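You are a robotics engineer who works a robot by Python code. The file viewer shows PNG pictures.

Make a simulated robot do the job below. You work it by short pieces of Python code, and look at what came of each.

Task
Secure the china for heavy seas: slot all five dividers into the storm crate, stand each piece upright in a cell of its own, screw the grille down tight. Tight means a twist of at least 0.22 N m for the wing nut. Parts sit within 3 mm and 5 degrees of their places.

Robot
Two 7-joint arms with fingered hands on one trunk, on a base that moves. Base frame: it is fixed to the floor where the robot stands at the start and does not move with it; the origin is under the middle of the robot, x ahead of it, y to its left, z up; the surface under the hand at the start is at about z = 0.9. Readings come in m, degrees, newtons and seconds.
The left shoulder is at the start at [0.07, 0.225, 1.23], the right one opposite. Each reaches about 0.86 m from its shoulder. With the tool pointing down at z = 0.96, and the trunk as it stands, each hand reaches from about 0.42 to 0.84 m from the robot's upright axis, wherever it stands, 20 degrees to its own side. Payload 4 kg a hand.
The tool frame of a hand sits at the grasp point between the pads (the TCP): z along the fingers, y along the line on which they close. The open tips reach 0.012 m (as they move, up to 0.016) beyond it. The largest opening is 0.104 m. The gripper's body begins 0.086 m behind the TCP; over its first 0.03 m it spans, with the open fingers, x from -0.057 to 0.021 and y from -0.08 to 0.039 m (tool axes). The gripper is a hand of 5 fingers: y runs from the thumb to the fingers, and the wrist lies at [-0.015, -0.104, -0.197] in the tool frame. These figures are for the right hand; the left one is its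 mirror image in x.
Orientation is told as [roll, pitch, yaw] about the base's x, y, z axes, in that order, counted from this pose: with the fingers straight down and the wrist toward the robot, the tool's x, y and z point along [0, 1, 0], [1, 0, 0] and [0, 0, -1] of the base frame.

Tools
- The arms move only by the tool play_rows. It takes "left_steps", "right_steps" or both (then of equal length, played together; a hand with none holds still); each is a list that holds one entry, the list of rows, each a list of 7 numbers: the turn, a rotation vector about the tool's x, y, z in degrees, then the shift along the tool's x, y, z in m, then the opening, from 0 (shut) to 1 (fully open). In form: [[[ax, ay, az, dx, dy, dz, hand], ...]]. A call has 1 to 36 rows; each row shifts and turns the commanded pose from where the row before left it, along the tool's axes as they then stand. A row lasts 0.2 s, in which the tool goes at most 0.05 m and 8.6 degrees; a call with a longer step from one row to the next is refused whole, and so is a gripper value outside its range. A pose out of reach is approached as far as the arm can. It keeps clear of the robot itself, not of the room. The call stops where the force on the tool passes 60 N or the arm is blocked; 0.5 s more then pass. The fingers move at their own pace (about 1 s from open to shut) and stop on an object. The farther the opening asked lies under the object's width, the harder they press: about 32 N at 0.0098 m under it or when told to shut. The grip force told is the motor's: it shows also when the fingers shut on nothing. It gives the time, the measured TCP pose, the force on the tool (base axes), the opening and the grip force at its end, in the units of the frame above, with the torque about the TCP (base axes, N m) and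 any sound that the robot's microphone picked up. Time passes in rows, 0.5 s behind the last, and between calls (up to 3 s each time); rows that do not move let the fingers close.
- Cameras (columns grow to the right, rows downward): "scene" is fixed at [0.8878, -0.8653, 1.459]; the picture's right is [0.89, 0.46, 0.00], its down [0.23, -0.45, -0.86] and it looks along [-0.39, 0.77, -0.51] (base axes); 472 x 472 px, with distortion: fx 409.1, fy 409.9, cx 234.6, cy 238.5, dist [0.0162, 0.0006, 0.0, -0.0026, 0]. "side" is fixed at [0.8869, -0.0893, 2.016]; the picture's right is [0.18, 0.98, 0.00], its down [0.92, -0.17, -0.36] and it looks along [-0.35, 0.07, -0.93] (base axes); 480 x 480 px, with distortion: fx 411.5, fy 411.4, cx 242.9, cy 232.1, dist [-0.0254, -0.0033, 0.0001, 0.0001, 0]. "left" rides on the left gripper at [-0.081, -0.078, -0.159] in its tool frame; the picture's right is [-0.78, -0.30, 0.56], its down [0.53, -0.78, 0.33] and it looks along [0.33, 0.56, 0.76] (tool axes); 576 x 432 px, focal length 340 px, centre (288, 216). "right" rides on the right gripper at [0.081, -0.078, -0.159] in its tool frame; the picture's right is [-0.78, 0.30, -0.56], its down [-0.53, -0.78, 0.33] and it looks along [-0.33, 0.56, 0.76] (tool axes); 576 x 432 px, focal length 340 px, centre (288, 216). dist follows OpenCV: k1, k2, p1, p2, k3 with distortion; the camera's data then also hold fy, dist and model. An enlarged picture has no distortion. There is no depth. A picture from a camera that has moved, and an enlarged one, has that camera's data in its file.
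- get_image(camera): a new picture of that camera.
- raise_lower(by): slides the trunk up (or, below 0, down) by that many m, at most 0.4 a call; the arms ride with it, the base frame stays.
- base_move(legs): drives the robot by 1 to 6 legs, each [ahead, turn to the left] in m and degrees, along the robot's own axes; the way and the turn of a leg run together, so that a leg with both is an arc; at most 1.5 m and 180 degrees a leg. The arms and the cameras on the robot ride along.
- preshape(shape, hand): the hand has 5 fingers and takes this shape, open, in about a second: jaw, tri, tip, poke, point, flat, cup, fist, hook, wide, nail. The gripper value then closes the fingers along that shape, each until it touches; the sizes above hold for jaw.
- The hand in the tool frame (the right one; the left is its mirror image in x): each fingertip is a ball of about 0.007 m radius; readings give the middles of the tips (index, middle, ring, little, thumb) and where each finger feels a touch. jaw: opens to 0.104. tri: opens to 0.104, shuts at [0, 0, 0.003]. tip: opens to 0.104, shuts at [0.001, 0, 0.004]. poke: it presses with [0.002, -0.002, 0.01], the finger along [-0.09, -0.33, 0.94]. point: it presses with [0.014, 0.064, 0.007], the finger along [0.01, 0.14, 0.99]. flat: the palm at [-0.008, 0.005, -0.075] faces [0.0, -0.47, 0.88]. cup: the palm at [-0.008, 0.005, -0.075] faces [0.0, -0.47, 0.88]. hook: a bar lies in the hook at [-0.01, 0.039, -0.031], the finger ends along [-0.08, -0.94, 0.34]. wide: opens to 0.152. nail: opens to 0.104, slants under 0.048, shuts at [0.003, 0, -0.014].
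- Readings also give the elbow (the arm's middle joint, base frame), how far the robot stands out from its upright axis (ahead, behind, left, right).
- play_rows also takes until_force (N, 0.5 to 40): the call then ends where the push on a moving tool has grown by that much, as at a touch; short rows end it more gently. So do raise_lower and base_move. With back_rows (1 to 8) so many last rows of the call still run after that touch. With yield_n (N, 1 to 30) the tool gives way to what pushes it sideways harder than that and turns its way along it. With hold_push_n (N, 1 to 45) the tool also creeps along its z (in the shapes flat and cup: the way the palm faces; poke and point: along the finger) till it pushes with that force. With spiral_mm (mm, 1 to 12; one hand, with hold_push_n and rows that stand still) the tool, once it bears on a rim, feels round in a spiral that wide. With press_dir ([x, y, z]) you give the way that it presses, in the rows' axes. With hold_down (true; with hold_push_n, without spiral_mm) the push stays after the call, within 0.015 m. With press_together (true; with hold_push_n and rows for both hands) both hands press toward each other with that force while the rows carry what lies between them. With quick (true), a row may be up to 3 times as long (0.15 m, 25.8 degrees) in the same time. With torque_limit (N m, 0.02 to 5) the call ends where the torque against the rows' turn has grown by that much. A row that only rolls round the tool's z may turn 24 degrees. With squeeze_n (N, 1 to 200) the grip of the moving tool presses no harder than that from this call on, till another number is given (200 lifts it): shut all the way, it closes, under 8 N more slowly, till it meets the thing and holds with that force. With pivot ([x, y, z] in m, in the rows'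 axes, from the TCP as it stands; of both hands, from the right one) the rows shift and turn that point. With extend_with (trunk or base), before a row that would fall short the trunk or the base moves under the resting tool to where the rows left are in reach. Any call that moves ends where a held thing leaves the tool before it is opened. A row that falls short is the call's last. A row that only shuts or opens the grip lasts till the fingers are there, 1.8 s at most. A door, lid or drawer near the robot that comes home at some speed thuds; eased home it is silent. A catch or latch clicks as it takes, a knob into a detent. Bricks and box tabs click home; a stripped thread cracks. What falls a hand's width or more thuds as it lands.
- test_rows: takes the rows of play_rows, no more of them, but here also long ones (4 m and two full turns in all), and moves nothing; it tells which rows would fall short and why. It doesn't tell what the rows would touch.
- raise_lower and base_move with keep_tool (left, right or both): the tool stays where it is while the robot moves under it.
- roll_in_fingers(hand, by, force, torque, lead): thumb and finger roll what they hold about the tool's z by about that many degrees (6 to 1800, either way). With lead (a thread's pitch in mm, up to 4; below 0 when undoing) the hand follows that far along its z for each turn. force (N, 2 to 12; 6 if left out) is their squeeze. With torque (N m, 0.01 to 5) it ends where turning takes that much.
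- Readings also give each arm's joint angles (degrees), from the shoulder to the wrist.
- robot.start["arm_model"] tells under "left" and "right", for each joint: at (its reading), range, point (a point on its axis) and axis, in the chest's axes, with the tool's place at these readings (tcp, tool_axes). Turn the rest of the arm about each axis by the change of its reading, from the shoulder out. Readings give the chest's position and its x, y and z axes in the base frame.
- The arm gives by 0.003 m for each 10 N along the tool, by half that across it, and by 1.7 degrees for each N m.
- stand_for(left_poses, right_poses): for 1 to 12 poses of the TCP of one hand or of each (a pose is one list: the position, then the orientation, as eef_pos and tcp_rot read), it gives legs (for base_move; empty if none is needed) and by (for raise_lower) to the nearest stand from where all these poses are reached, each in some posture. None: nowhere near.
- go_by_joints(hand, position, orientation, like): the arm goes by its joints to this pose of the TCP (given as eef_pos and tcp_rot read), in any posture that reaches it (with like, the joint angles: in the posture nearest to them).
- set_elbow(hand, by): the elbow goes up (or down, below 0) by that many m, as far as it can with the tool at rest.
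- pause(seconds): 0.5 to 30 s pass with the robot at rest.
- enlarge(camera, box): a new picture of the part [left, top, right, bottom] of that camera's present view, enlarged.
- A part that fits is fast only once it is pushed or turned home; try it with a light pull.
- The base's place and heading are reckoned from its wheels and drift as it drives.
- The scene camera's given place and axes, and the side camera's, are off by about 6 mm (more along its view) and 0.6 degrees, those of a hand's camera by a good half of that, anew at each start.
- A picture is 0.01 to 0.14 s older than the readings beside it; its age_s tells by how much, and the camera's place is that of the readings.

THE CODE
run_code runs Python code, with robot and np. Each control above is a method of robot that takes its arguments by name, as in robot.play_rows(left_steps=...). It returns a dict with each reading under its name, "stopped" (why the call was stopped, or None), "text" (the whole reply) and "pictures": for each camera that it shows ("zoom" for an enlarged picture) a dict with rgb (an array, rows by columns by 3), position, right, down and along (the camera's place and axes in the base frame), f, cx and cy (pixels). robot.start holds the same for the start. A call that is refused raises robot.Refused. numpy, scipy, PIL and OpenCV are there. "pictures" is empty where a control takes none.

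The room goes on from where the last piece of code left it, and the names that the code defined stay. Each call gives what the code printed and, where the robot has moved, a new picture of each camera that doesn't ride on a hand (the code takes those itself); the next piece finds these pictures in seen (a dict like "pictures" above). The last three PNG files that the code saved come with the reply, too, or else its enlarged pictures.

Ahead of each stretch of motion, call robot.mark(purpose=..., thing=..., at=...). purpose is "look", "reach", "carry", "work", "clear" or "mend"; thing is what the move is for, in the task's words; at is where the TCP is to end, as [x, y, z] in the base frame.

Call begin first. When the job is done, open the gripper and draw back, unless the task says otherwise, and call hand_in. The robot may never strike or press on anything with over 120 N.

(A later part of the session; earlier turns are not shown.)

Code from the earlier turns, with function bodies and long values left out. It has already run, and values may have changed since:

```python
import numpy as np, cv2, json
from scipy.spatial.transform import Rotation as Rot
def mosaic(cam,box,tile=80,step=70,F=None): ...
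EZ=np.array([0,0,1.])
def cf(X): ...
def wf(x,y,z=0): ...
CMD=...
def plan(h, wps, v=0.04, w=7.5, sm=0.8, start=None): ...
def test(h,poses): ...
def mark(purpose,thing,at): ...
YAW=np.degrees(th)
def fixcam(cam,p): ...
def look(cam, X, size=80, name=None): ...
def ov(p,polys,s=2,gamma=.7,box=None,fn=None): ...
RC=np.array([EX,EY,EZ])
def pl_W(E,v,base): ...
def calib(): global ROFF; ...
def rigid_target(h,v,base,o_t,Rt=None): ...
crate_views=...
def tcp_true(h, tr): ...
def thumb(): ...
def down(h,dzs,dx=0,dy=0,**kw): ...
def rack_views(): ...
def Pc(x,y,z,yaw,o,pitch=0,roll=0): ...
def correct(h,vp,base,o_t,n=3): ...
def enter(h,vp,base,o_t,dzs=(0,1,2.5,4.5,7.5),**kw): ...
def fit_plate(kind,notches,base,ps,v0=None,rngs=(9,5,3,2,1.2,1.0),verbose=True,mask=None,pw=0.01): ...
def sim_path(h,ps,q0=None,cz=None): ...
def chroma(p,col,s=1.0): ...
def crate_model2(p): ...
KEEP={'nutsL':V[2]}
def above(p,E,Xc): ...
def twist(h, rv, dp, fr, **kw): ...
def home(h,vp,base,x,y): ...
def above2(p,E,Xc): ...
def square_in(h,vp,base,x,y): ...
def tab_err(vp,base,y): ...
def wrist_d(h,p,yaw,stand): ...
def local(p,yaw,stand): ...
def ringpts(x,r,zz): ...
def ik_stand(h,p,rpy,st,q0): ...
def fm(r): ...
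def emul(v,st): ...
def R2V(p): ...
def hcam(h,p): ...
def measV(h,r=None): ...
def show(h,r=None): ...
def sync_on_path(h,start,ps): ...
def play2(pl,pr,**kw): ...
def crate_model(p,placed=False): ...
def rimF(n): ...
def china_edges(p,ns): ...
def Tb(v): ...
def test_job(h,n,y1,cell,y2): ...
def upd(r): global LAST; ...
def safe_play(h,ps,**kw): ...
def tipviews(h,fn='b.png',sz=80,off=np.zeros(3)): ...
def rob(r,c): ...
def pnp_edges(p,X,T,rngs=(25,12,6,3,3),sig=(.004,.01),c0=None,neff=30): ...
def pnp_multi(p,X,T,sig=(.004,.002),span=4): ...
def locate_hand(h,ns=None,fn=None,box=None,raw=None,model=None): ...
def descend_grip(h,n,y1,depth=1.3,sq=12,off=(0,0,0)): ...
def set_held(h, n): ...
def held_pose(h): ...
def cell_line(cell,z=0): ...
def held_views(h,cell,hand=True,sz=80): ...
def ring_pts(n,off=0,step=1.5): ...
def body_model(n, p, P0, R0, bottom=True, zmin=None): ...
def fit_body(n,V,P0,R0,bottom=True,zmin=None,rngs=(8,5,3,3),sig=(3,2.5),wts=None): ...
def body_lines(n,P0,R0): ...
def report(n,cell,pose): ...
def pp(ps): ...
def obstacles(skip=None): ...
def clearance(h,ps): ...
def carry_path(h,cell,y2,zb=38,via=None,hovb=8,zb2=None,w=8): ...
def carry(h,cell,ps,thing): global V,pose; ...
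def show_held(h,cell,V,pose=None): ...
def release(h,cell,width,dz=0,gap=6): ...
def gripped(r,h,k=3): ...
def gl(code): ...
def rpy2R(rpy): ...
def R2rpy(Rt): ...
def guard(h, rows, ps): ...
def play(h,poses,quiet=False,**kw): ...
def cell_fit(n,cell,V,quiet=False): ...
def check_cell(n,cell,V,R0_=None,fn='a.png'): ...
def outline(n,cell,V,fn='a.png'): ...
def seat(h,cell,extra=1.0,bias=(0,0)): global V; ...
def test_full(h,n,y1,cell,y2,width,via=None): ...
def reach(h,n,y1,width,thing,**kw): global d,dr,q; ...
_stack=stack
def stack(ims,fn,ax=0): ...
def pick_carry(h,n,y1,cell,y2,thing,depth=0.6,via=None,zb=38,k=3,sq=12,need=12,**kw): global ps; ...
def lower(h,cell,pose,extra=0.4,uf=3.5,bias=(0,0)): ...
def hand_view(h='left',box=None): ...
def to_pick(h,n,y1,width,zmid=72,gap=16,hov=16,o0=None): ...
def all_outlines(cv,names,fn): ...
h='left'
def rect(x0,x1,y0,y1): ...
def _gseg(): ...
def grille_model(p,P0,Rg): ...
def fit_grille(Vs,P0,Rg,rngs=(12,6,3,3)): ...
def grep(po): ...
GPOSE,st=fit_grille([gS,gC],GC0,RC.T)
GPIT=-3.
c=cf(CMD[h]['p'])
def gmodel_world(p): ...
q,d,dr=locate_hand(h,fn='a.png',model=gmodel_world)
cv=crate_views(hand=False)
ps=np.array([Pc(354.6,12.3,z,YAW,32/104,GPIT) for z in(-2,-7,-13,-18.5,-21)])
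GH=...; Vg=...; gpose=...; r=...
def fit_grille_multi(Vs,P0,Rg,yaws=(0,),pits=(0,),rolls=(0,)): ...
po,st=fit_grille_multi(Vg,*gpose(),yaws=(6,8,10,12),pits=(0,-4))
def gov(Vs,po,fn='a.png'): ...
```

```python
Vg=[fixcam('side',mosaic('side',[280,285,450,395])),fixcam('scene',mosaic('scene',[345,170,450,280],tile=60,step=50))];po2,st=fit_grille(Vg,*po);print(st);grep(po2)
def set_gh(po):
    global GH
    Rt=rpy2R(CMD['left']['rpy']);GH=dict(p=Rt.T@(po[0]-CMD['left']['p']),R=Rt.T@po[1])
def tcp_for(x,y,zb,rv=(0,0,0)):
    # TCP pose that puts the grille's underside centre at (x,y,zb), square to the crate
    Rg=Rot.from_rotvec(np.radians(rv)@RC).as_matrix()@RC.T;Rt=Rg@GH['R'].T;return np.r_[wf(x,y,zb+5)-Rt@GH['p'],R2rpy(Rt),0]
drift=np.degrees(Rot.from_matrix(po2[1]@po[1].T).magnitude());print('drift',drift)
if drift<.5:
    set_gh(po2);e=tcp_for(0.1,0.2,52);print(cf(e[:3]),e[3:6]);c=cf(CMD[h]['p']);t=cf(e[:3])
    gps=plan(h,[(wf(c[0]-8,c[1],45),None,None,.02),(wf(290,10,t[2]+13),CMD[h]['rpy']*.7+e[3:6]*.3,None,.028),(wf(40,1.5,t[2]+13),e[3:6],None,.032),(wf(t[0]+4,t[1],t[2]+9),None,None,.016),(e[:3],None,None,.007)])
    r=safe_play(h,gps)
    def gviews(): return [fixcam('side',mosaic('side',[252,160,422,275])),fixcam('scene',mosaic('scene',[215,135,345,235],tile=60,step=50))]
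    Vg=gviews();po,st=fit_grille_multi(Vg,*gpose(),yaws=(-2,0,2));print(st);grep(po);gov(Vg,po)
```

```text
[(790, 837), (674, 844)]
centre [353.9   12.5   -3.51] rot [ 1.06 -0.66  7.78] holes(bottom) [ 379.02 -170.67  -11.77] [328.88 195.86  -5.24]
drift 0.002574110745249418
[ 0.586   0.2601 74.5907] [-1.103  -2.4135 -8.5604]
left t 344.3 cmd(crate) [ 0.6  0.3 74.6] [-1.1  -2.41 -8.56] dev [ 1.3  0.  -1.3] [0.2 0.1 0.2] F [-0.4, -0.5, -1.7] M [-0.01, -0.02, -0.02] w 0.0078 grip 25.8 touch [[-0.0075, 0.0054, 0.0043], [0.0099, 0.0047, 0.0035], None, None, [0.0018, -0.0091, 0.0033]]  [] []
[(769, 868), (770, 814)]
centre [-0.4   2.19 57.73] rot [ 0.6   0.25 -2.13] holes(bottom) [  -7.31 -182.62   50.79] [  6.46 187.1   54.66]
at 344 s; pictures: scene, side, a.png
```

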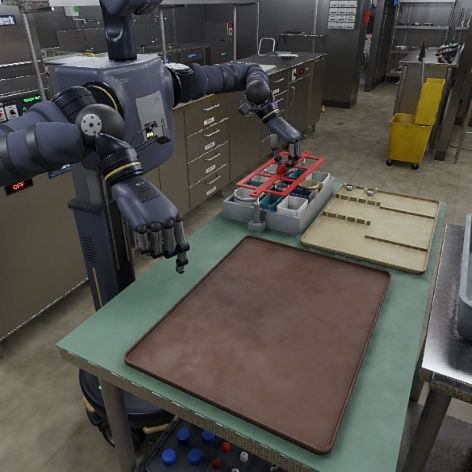

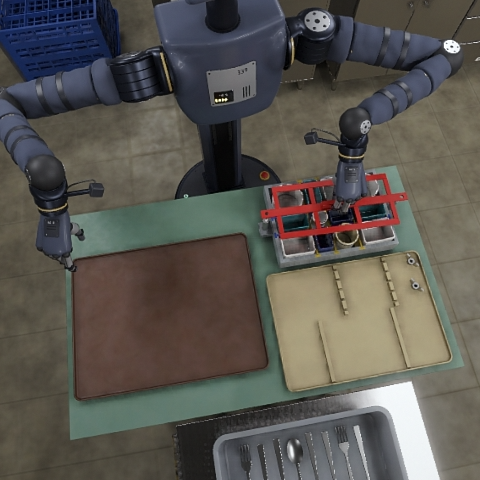

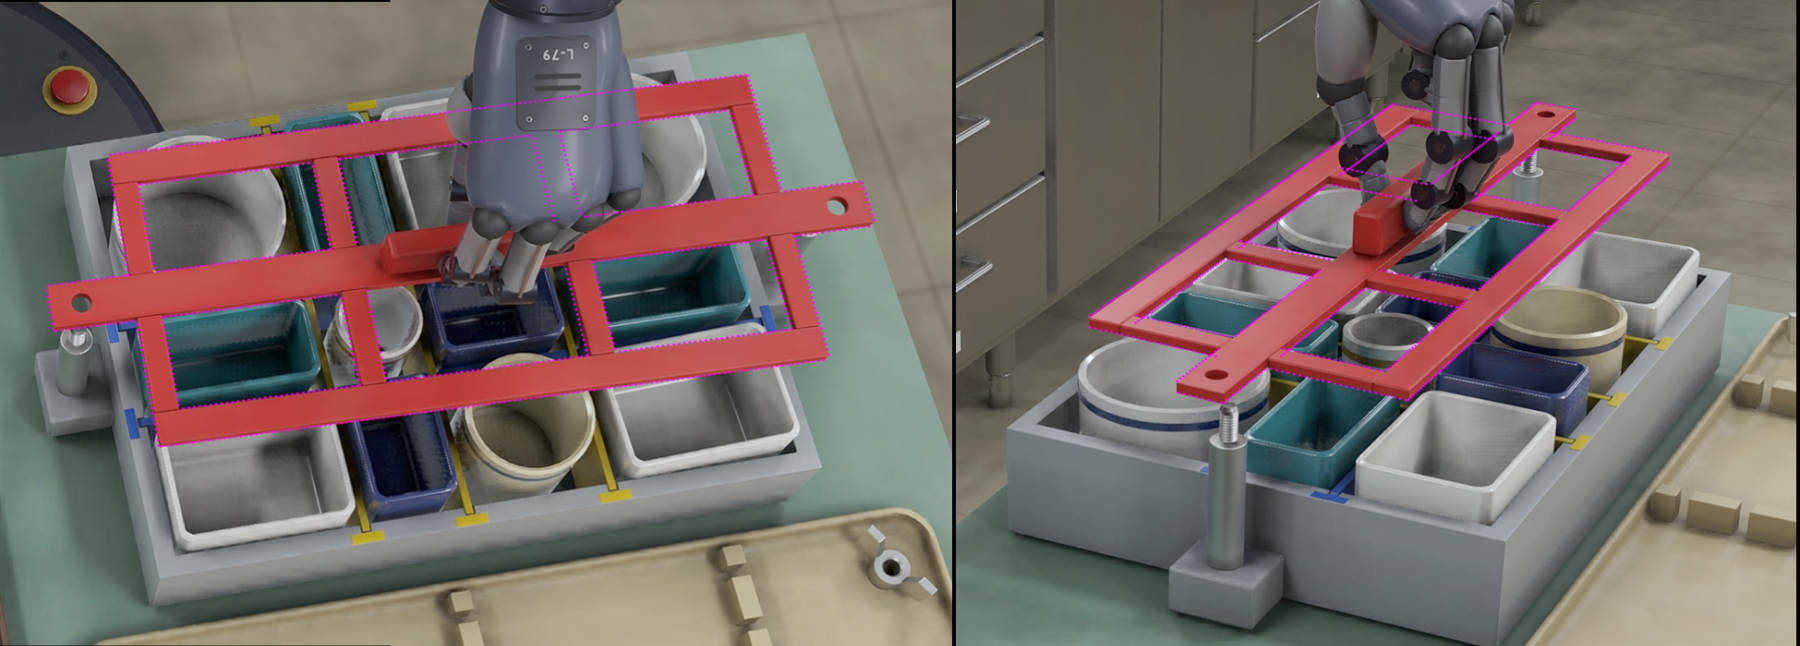

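```python
def gmove(zb,x=0.1,y=0.2,rv=(0,0,0),fr=(.3,.75,1),**kw):
    e=tcp_for(x,y,zb,rv);c=np.r_[CMD['left']['p'],CMD['left']['rpy'],0];ps=np.array([c+(e-c)*s for s in fr]);return play('left',ps,**kw)
set_gh(po);r=gmove(47.5,fr=(.15,.5,.85,1));print(r['left_fingertips'])
Vg=gviews();po,st=fit_grille_multi(Vg,*gpose(),yaws=(-1.5,0,1.5));print(st);grep(po);gov(Vg,po)
```

```text
left t 345.4 cmd(crate) [ 1.1 -1.5 69.4] [-1.67 -2.73 -6.4 ] dev [ 2.2 -1.4 -1.1] [ 0.1  0.1 -0.3] F [-0.1, -0.5, -1.1] M [0.03, 0.07, -0.01] w 0.0062 grip 25.8 touch [[-0.0087, 0.0056, 0.003], [0.0072, 0.0049, 0.0039], None, None, [0.0014, -0.0084, 0.0033]]  [] []
[[-0.0095, 0.0094, 0.0043], [0.0072, 0.0088, 0.0043], [0.025, -0.0035, -0.0653], [0.0366, -0.0049, -0.0712], [-0.0001, -0.014, 0.0019]]
[(770, 876), (769, 818)]
centre [-0.13 -1.08 52.16] rot [-1.17  0.47 -8.26] holes(bottom) [ -26.75 -184.22   51.03] [ 26.4  181.86  43.29]
at 345 s; pictures: scene, side, a.png
```

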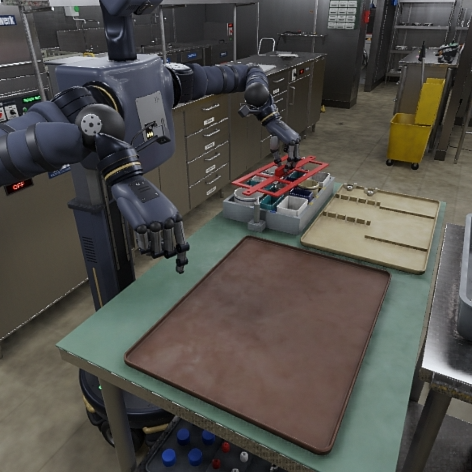

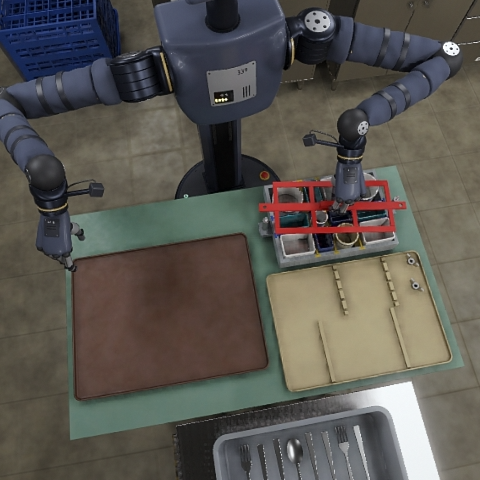

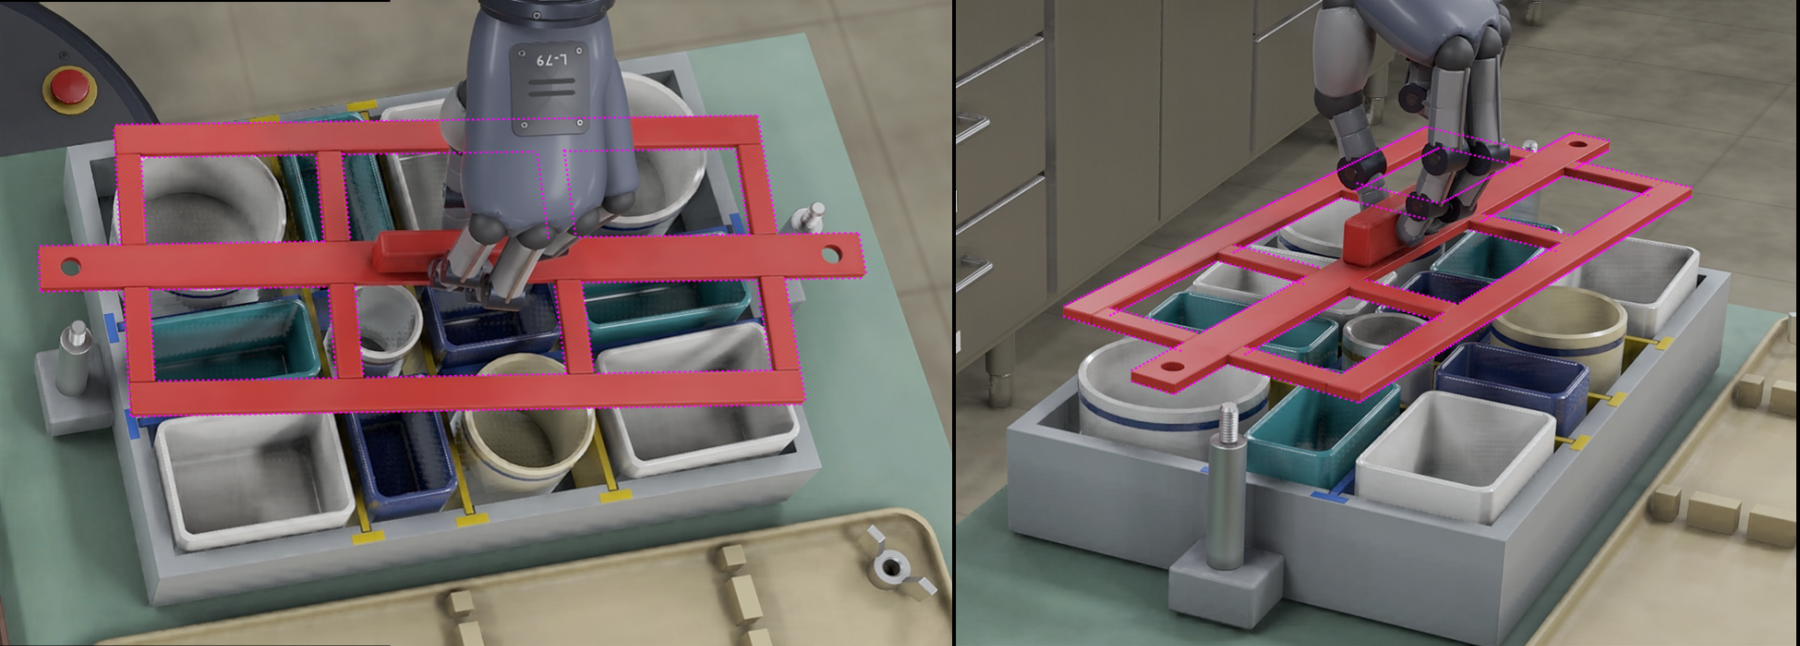

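```python
c=np.r_[CMD[h]['p'],CMD[h]['rpy'],0];e=Pc(0.8,0,77,-2.5,0,-3,-0.6)
ps=np.array([c+(e-c)*s for s in(.1,.3,.6,.85,1,1,1)]);ps[0,2]=c[2]+.004;ps[1:,2]=e[2]
mark('mend','grille, turned in the fingers',e[:3]);r=play(h,ps,squeeze_n=10);print(r['left_fingertips'])
Vg=gviews();po,st=fit_grille_multi(Vg,gpose()[0],RC.T,yaws=(-6,-4,-2,0,2,4,6));print(st);grep(po);gov(Vg,po)
```

```text
left t 347.1 cmd(crate) [ 0.8  0.  77. ] [-0.6 -3.  -2.5] dev [ 0.5 -0.  -1.8] [ 0.2 -0.2 -0.1] F [0.3, 0.2, -1.2] M [0.04, 0.01, -0.01] w 0.009 grip 10.0 touch [[-0.0089, 0.0051, 0.0031], [0.009, 0.0041, 0.0037], None, None, [0.0002, -0.0096, 0.0031]]  [('left_mean force', [-0.07, -0.02, -2.02])] []
[[-0.0088, 0.01, 0.004], [0.0082, 0.0097, 0.0038], [0.025, -0.0035, -0.0653], [0.0366, -0.0049, -0.0712], [0.0007, -0.015, 0.003]]
[(774, 869), (772, 824)]
centre [-0.69  1.02 59.6 ] rot [ 0.63 -1.8  -0.04] holes(bottom) [  -0.64 -183.92   52.57] [ -0.42 186.06  56.64]
at 347 s; pictures: scene, side, a.png
```

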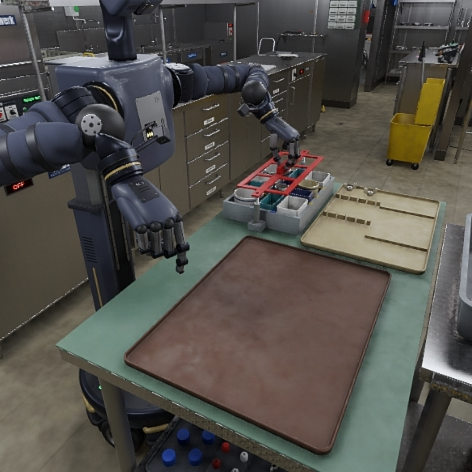

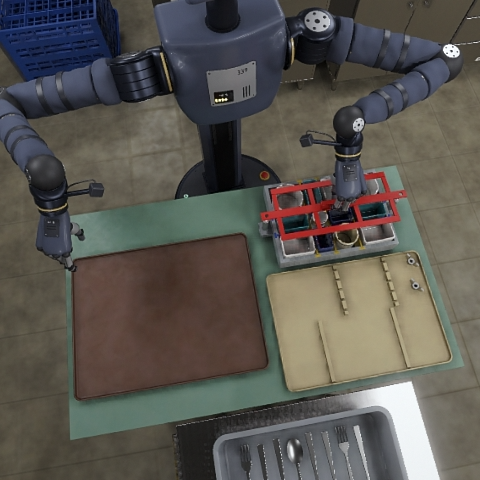

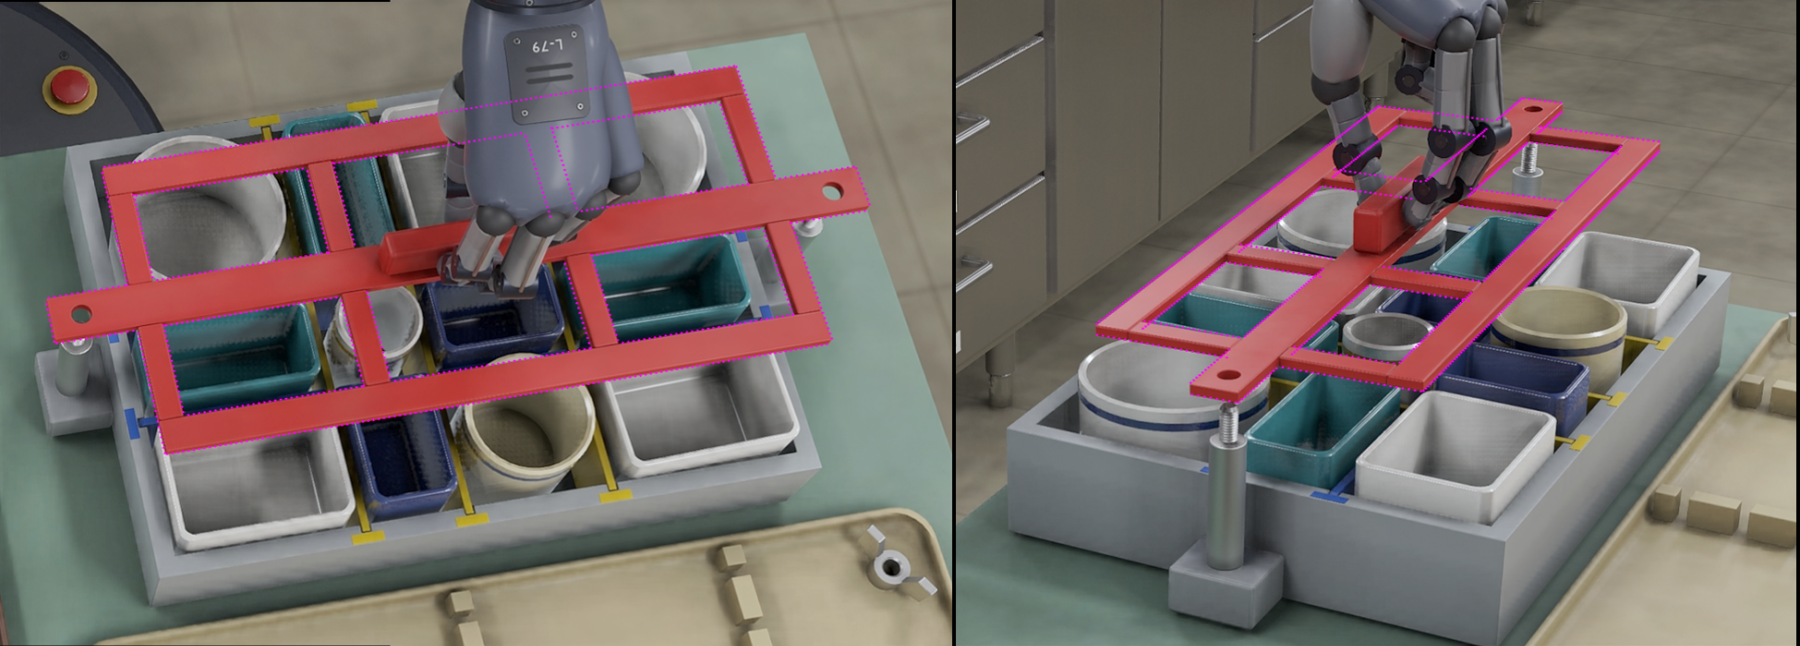

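```python
set_gh(po);mark('carry','grille onto the studs',wf(1.5,-.8,50.5))
c=np.r_[CMD[h]['p'],CMD[h]['rpy'],0];dd_=np.array([.7,-.8,-6.8])@RC/1000
r=play(h,[c+np.r_[dd_*s,0,0,0,0] for s in(.25,.65,.92,1)]);print(r['left_fingertips'])
Vg=gviews();po,st=fit_grille_multi(Vg,gpose()[0],gpose()[1],yaws=(-2,0,2));print(st);grep(po);gov(Vg,po)
```

```text
left t 348.4 cmd(crate) [ 1.5 -0.8 70.2] [-0.6 -3.  -2.5] dev [ 0.8 -1.7 -2.1] [ 0.2 -0.2 -0.1] F [0.1, 0.0, -2.5] M [-0.02, -0.02, 0.03] w 0.0089 grip 10.3 touch [[-0.0094, 0.0043, 0.0037], [0.0074, 0.0032, 0.0035], None, None, [0.0001, -0.0102, 0.0036]]  [] []
[[-0.0088, 0.01, 0.004], [0.0082, 0.0097, 0.0038], [0.025, -0.0035, -0.0653], [0.0366, -0.0049, -0.0712], [0.0007, -0.015, 0.003]]
[(750, 868), (763, 816)]
centre [-0.01  0.17 53.62] rot [ 0.37 -2.15  0.56] holes(bottom) [   1.99 -184.78   47.47] [ -1.65 185.19  49.77]
at 348 s; pictures: scene, side, a.png
```

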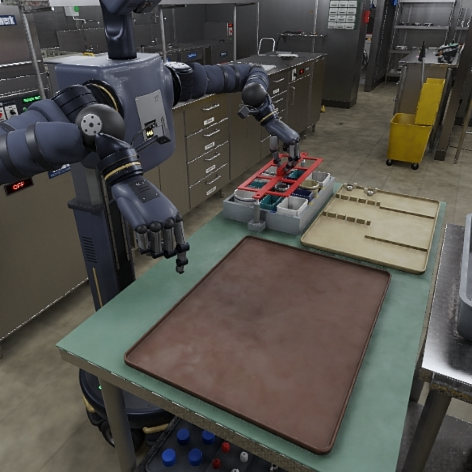

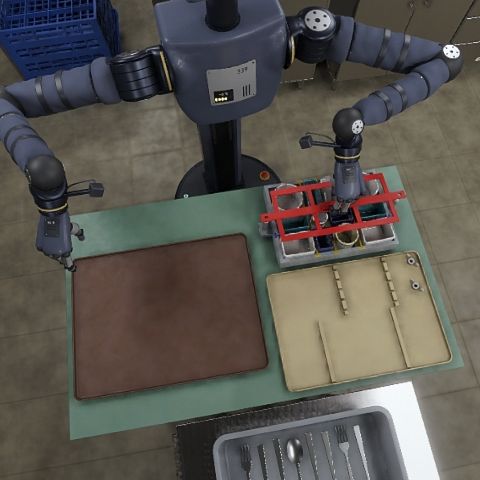

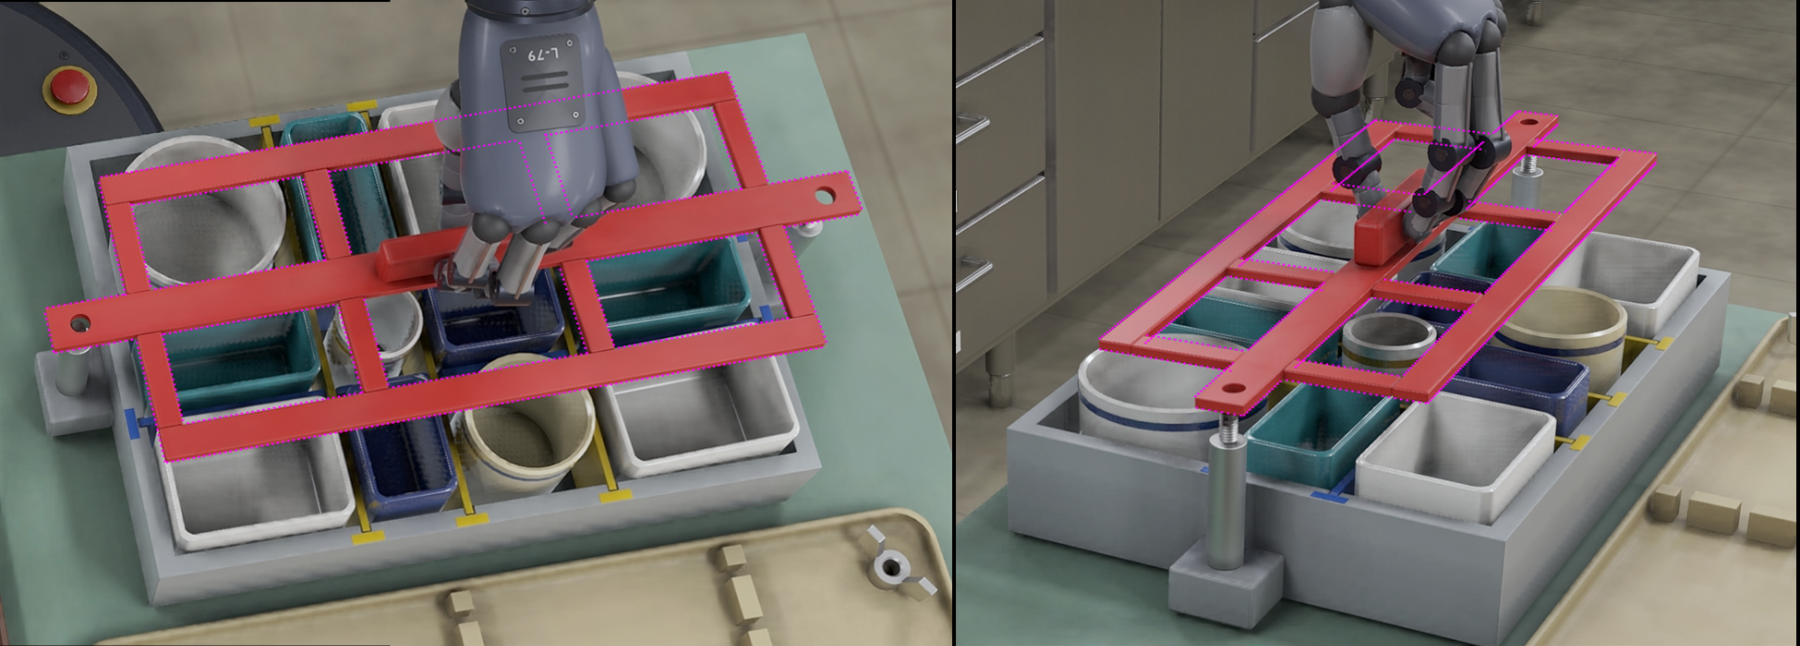

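```python
set_gh(po);c=np.r_[CMD[h]['p'],CMD[h]['rpy'],0]
ps=np.array([c+np.r_[0,0,-z/1000,0,p_,y_,0] for z,y_,p_ in((.7,-.45,.3),(2,-.75,.6),(4,-.75,.8),(6.5,-.75,.8),(9,-.75,.8))])
r=play(h,ps,until_force=2.5)
Vg=gviews();po,st=fit_grille_multi(Vg,gpose()[0],gpose()[1],yaws=(-1.5,0,1.5));print(st);grep(po);gov(Vg,po)
stack([ov(look(c_,wf(0,yy,42),30),[],.9) for yy in(-185,185) for c_ in('scene','side')],'b.png',1);
```

```text
left t 349.9 cmd(crate) [ 1.5 -0.8 65.2] [-0.6  -2.2  -3.25] dev [ 1.8 -1.3  0. ] [ 0.1 -0.   0.1] F [0.7, 0.6, -1.2] M [0.01, 0.0, -0.01] w 0.0093 grip 10.0 touch [[-0.0096, 0.005, 0.0038], [0.0081, 0.0041, 0.003], None, None, [0.0, -0.0098, 0.0023]] | STOP stopped in row 5 (left hand): the force on the tool changed by as much as was asked; the commanded pose now lies on the row's line, as far along as the tool got [] []
[(772, 862), (728, 802)]
centre [-0.06 -0.88 49.27] rot [-0.04 -0.1   2.47] holes(bottom) [   7.94 -185.71   44.4 ] [ -8.03 183.95  44.15]
at 350 s; pictures: scene, side, a.png, b.png
```

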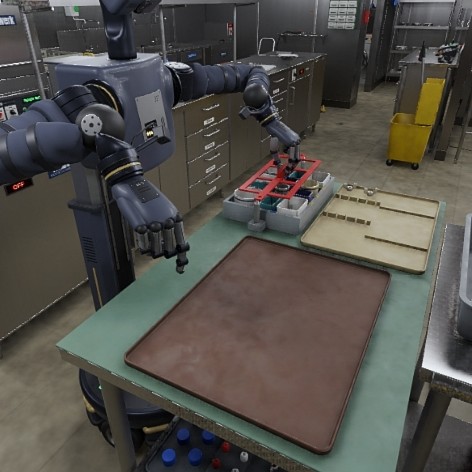

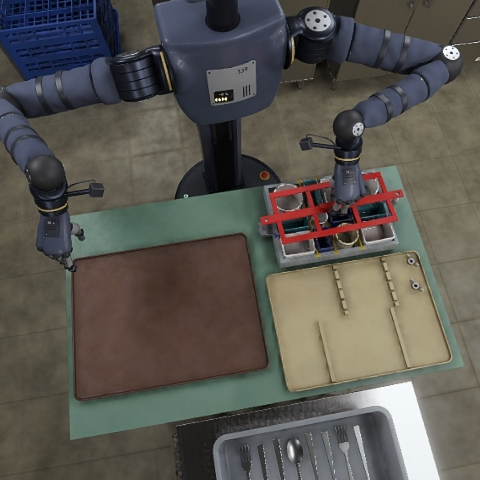

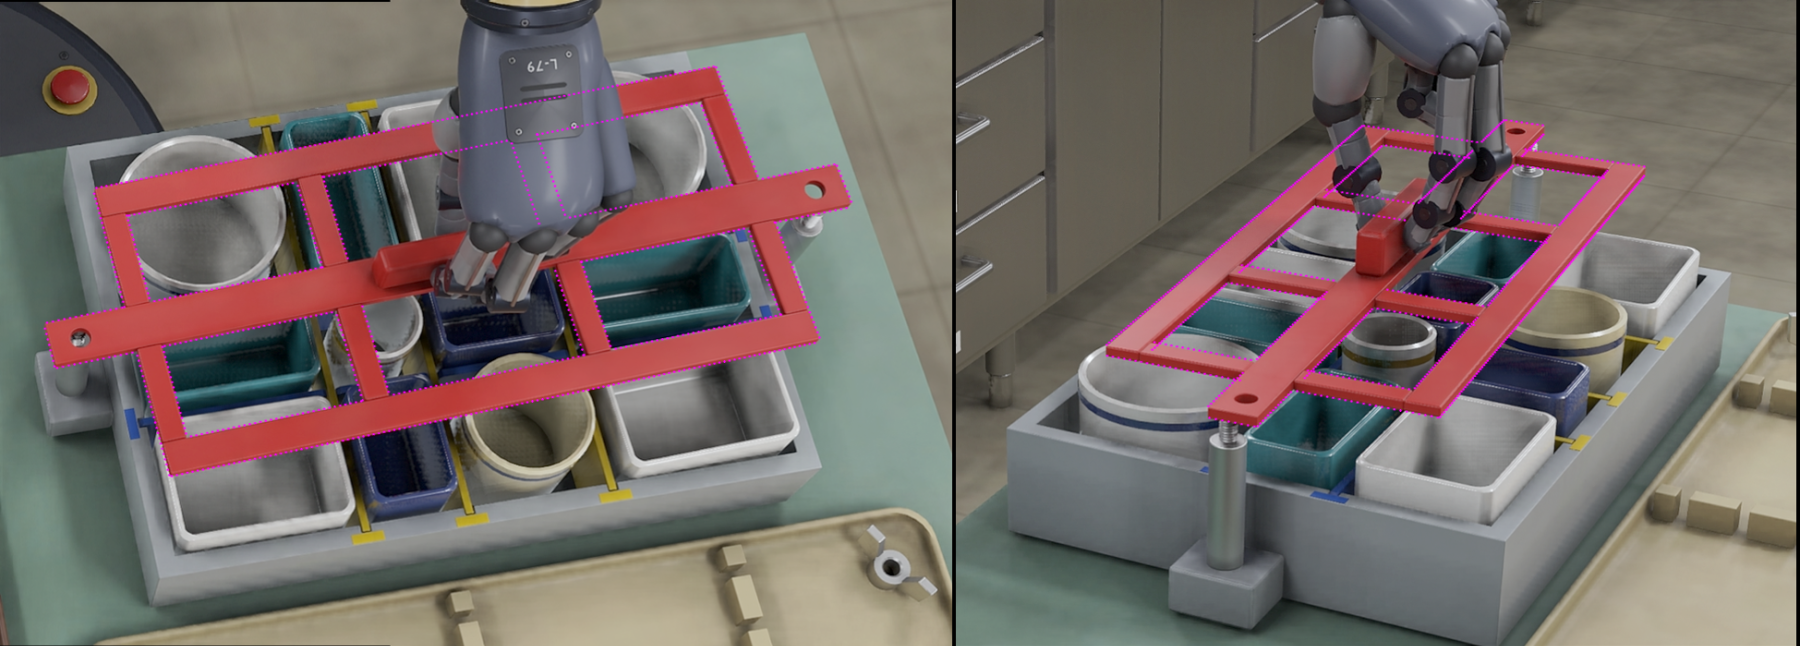

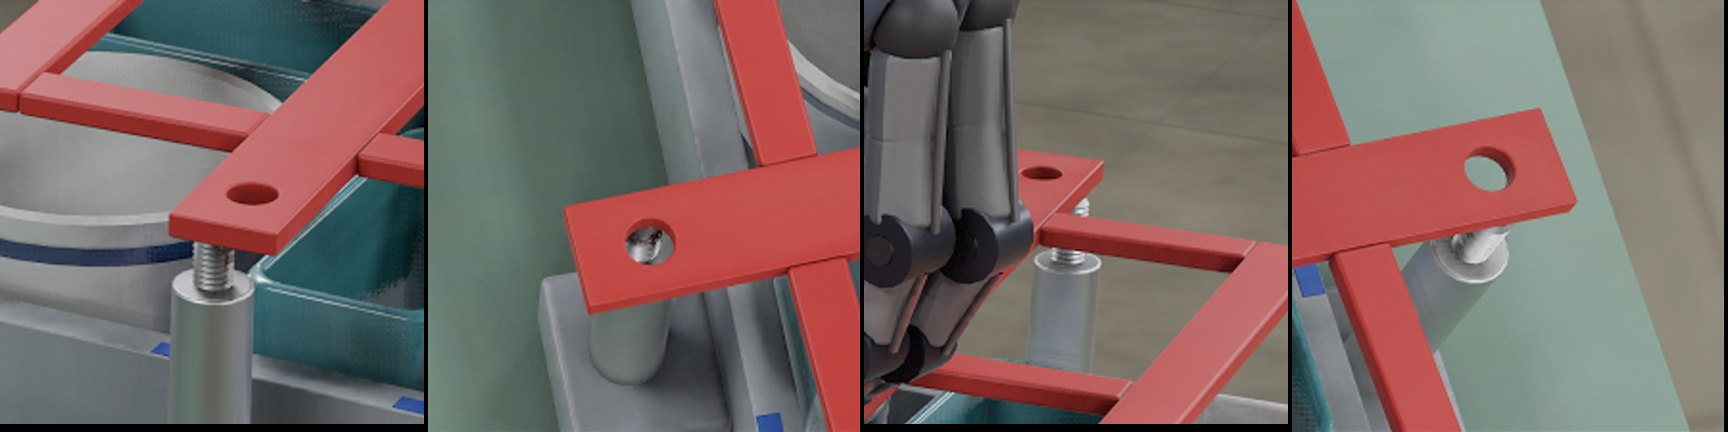

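```python
mark('work','grille holes onto the studs',CMD[h]['p'])
def twist_path(h,keys):
    p0=CMD[h]['p'].copy();Rt=rpy2R(CMD[h]['rpy']);y0=CMD[h]['rpy'][2];ps=[]
    for rv,dp in keys:
        rp=R2rpy(Rot.from_rotvec(np.radians(rv)@RC).as_matrix()@Rt);rp[2]+=360*np.round((y0-rp[2])/360);ps.append(np.r_[p0+np.array(dp)@RC/1000,rp,CMD[h]['o']])
    return np.array(ps)
keys=[((.7,0,0),(0,.3,1)),((1.5,0,-.3),(0,.5,1.8))]+[((1.8,0,-y_),(0,.5,1.8)) for y_ in(.9,1.5,2.1,2.7,3.3,3.8)]
r=play(h,twist_path(h,keys))
Vg=gviews();po,st=fit_grille_multi(Vg,po[0]+EZ*.0015,RC.T,yaws=(-3,-1.5,0,1.5,3),rolls=(1.2,));print(st);grep(po);gov(Vg,po)
stack([ov(look(c_,wf(0,yy,42),30),[],.9) for yy in(-185,185) for c_ in('scene','side')],'b.png',1);
```

```text
left t 351.7 cmd(crate) [ 1.5 -0.3 67. ] [ 1.2  -2.06 -7.12] dev [ 0.3 -1.5 -0.6] [-0.1 -0.  -0.1] F [-0.7, 0.4, -1.8] M [-0.01, -0.01, 0.05] w 0.0093 grip 9.6 touch [[-0.0102, 0.0062, 0.0038], [0.0085, 0.004, 0.0022], None, None, [-0.0009, -0.0093, 0.0024]]  [] []
[(765, 867), (775, 826)]
centre [ 0.02  0.39 50.43] rot [ 1.88 -0.63 -0.32] holes(bottom) [  -0.91 -184.34   39.36] [  1.07 185.45  51.5 ]
at 352 s; pictures: scene, side, a.png, b.png
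```

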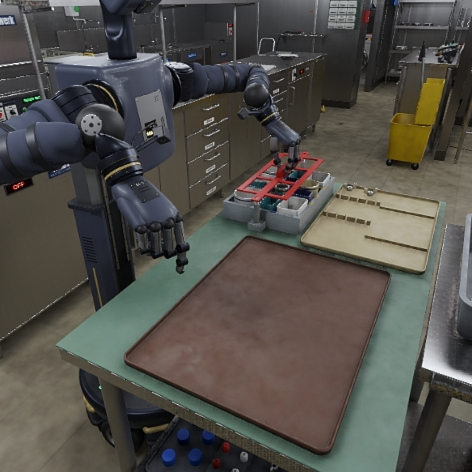

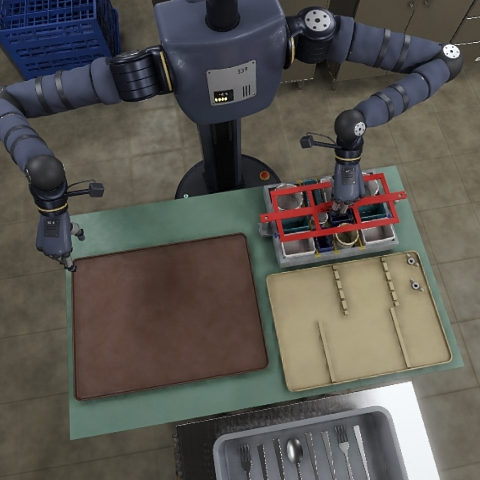

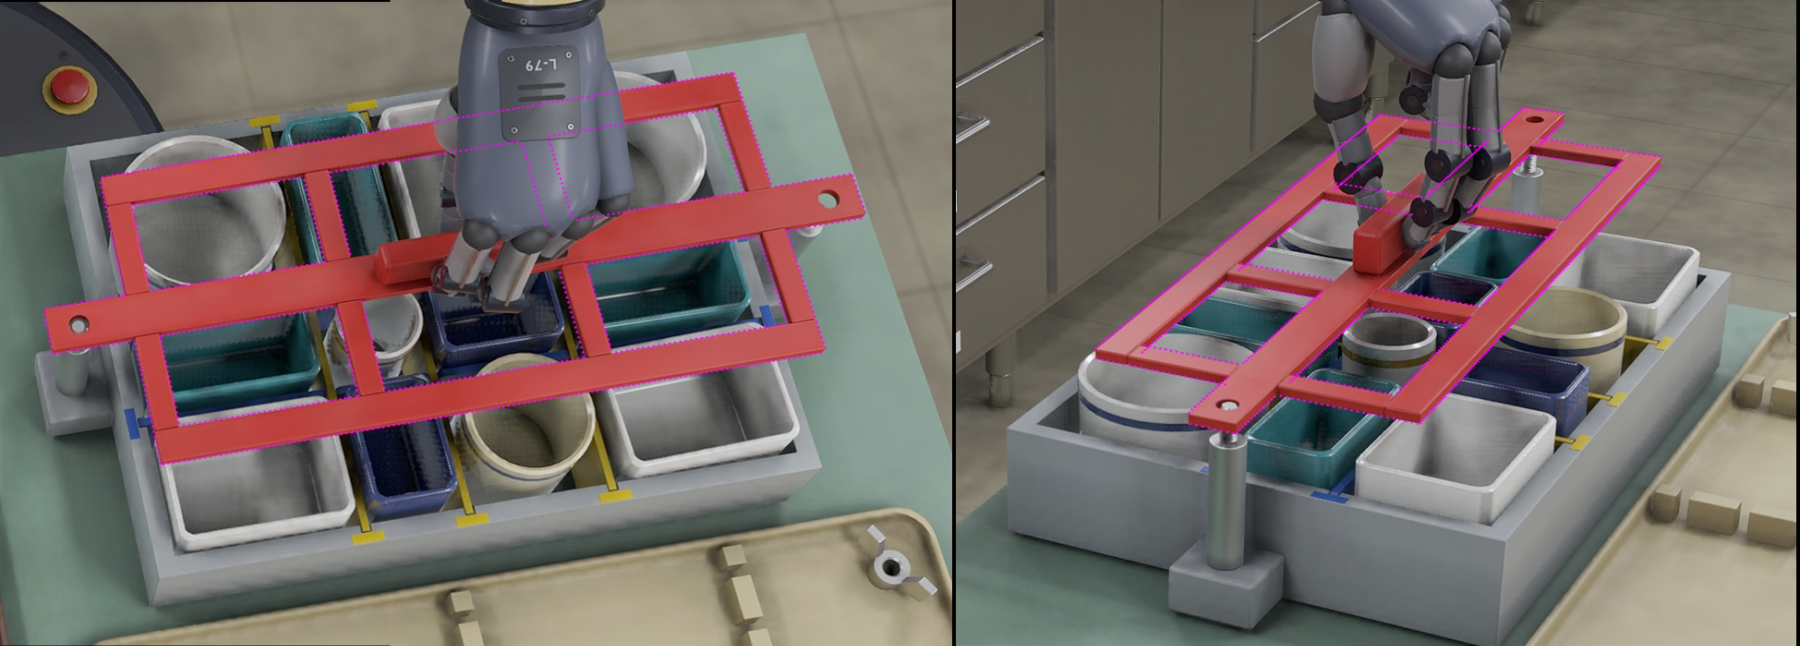

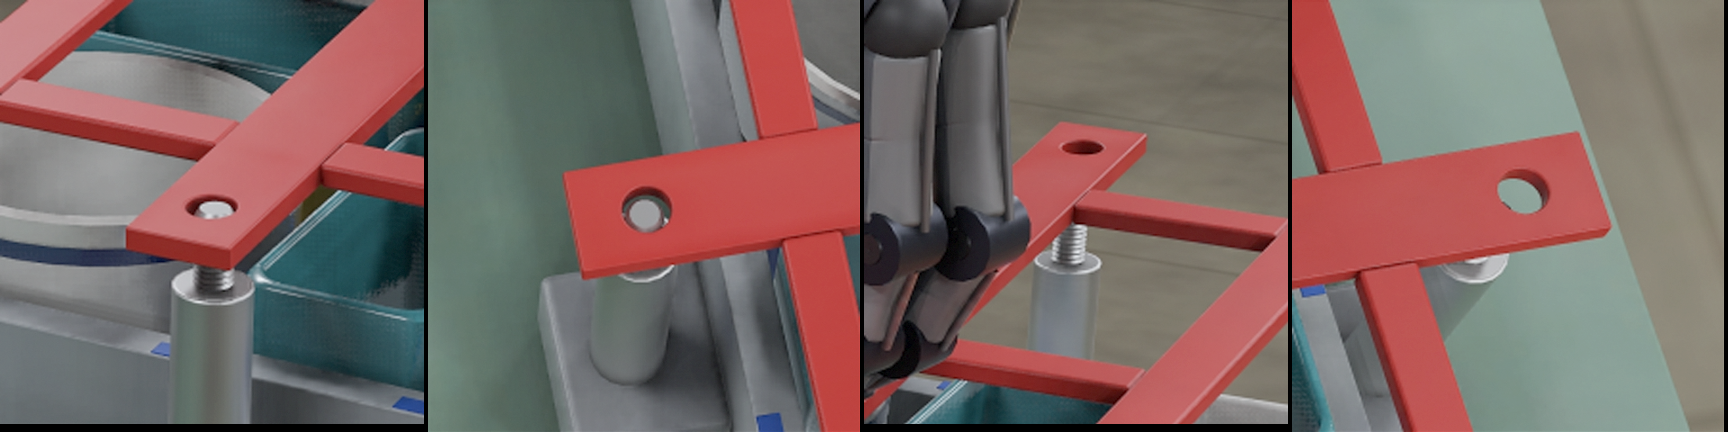

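```python
keys=[((-r_,p_,0),(-.3,-.2*r_,-z)) for r_,p_,z in((.1,.1,1.5),(.3,.2,4),(.6,.3,6.5),(.9,.4,9),(1.3,.5,12),(1.7,.5,15),(2.0,.5,17.3),(2.0,.5,18.6))]
r=play(h,twist_path(h,keys),until_force=3)
Vg=gviews();best=None
for zz in(33,40,47):
    po_,st=fit_grille_multi(Vg,wf(0,0.3,zz),RC.T,rolls=(0,1.5));s_=sum(x[0] for x in st)
    if best is None or s_>best[0]:best=(s_,po_,st)
po=best[1];print(best[2]);grep(po);gov(Vg,po)
stack([ov(look(c_,wf(0,yy,38),30),[],.9) for yy in(-185,185) for c_ in('scene','side')],'b.png',1);
```

```text
left t 353.7 cmd(crate) [ 1.2 -0.7 48.4] [-0.85 -1.78 -7.05] dev [-0.3 -0.8 -0.1] [ 0.1 -0.3  0.1] F [0.3, 0.5, 0.3] M [0.05, -0.01, 0.06] w 0.0095 grip 10.4 touch [[-0.0097, 0.0055, 0.0041], [0.0087, 0.0045, 0.0023], None, None, [0.0003, -0.0095, 0.0031]]  [] []
[(767, 866), (744, 827)]
centre [-0.27 -0.18 33.19] rot [-0.03  0.08 -0.24] holes(bottom) [  -1.06 -185.18   28.28] [  0.5  184.82  28.1 ]
at 354 s; pictures: scene, side, a.png, b.png
```

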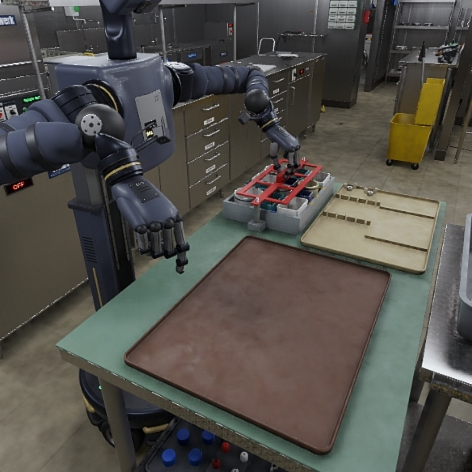

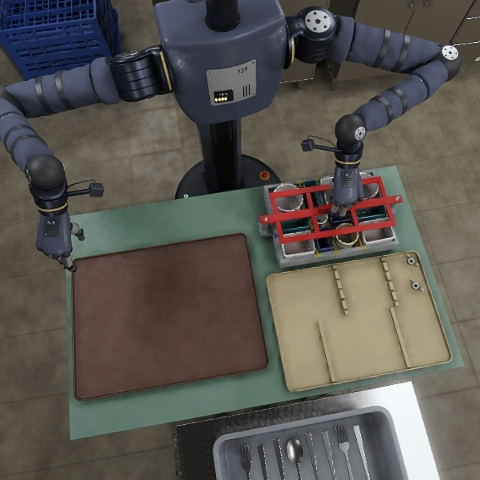

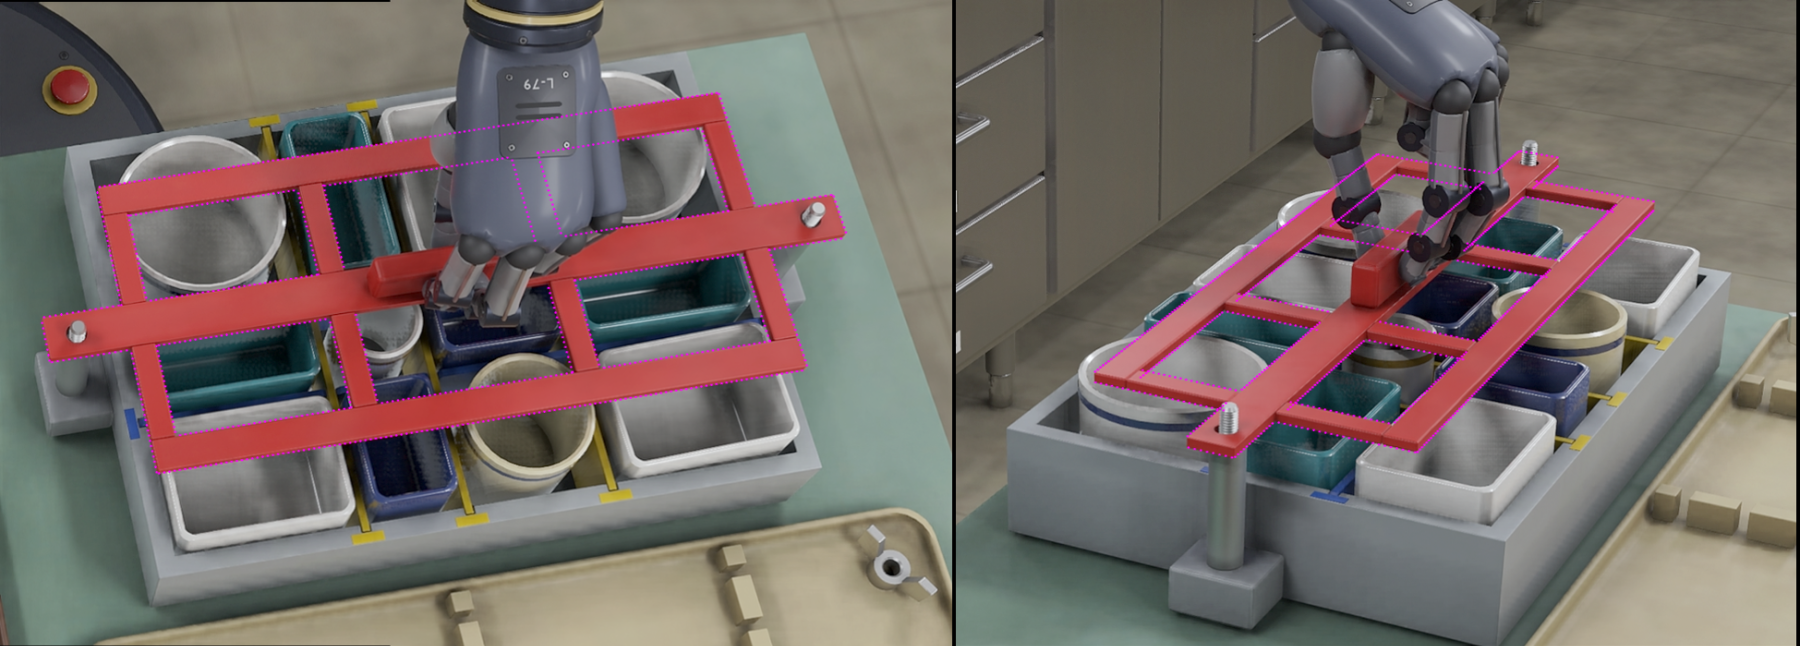

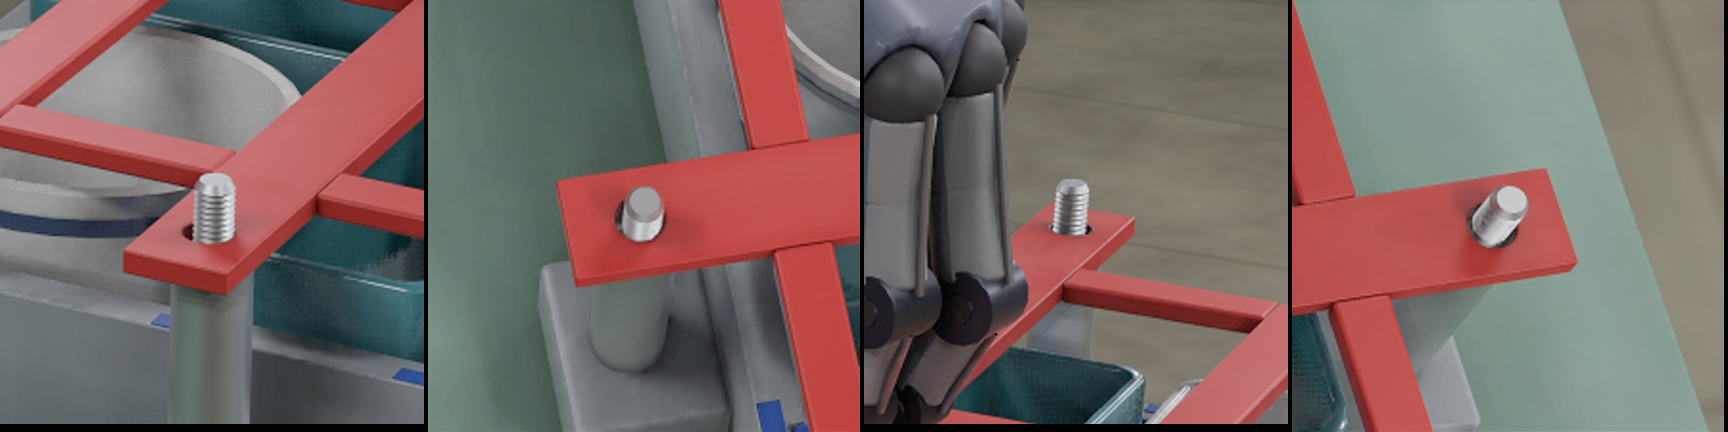

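```python
GSEAT=po
NUT={1:wf(163.7,202.7,-41),2:wf(233.7,192.7,-40.5)}
NV={k:[look('side',NUT[k],30),look('scene',NUT[k],30)] for k in NUT}
ims=[]
for k in NUT:
    ims.append(_stack([ov(p_,[],1.4,gamma=.9) for p_ in NV[k]],None,1))
stack(ims,'a.png',0)
print(type(KEEP['nutsL']),[ (type(x)) for x in (KEEP['nutsL'] if isinstance(KEEP['nutsL'],(list,tuple)) else [KEEP['nutsL']])])
kk=KEEP['nutsL'] if isinstance(KEEP['nutsL'],(list,tuple)) else [KEEP['nutsL']]
stack([ov(p_,[],600/p_['rgb'].shape[0],gamma=.9) for p_ in kk],'b.png',1);print([cf(p_['position']).round(0) for p_ in kk])
print(robot.start['arm_model']['left'])
```

```text
<class 'dict'> [<class 'dict'>]
[array([ 95., -40., 197.])]
{'at': [72.23, 46.89, -33.48, 106.51, 58.9, -107.73, 36.68], 'range': [[-66.0, 170.0], [-23.0, 147.0], [-147.0, 147.0], [2.0, 144.0], [-164.0, 164.0], [-115.0, 115.0], [-172.0, 172.0]], 'point': [[0.0697, 0.1549, 0.0001], [0.0697, 0.2249, 0.0001], [0.1342, 0.2972, -0.0205], [0.2973, 0.4583, -0.0553], [0.3557, 0.4137, 0.0143], [0.4457, 0.2938, 0.1625], [0.4788, 0.2938, 0.1186]], 'axis': [[0.0, -1.0, -0.0001], [0.3051, -0.0001, 0.9523], [-0.6508, -0.7301, 0.2084], [0.4116, -0.5699, -0.7112], [-0.4268, 0.5689, -0.703], [-0.4769, -0.8021, -0.3595], [-0.6019, -0.0001, 0.7986]], 'slides': [False, False, False, False, False, False, False], 'tcp': [0.5501, 0.2788, -0.0347], 'tool_axes': [[-0.0001, 1.0, 0.0], [1.0, 0.0001, 0.0001], [0.0001, 0.0, -1.0]], 'A': array([[ 0.    , -1.    , -0.0001],
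       [ 0.3051, -0.0001,  0.9523],
       [-0.6508, -0.7301,  0.2084],
       [ 0.4116, -0.5699, -0.7112],
       [-0.4268,  0.5689, -0.703 ],
       [-0.4769, -0.8021, -0.3595],
       [-0.6019, -0.0001,  0.7986]]), 'P': array([[ 0.0697,  0.1549,  0.0001],
       [ 0.0697,  0.2249,  0.0001],
       [ 0.1342,  0.2972, -0.0205],
       [ 0.2973,  0.4583, -0.0553],
       [ 0.3557,  0.4137,  0.0143],
       [ 0.4457,  0.2938,  0.1625],
       [ 0.4788,  0.2938,  0.1186]]), 'rg': array([[ -66.,  170.],
       [ -23.,  147.],
       [-147.,  147.],
       [   2.,  144.],
       [-164.,  164.],
       [-115.,  115.],
       [-172.,  172.]])}
at 354 s; pictures: a.png, b.png
```

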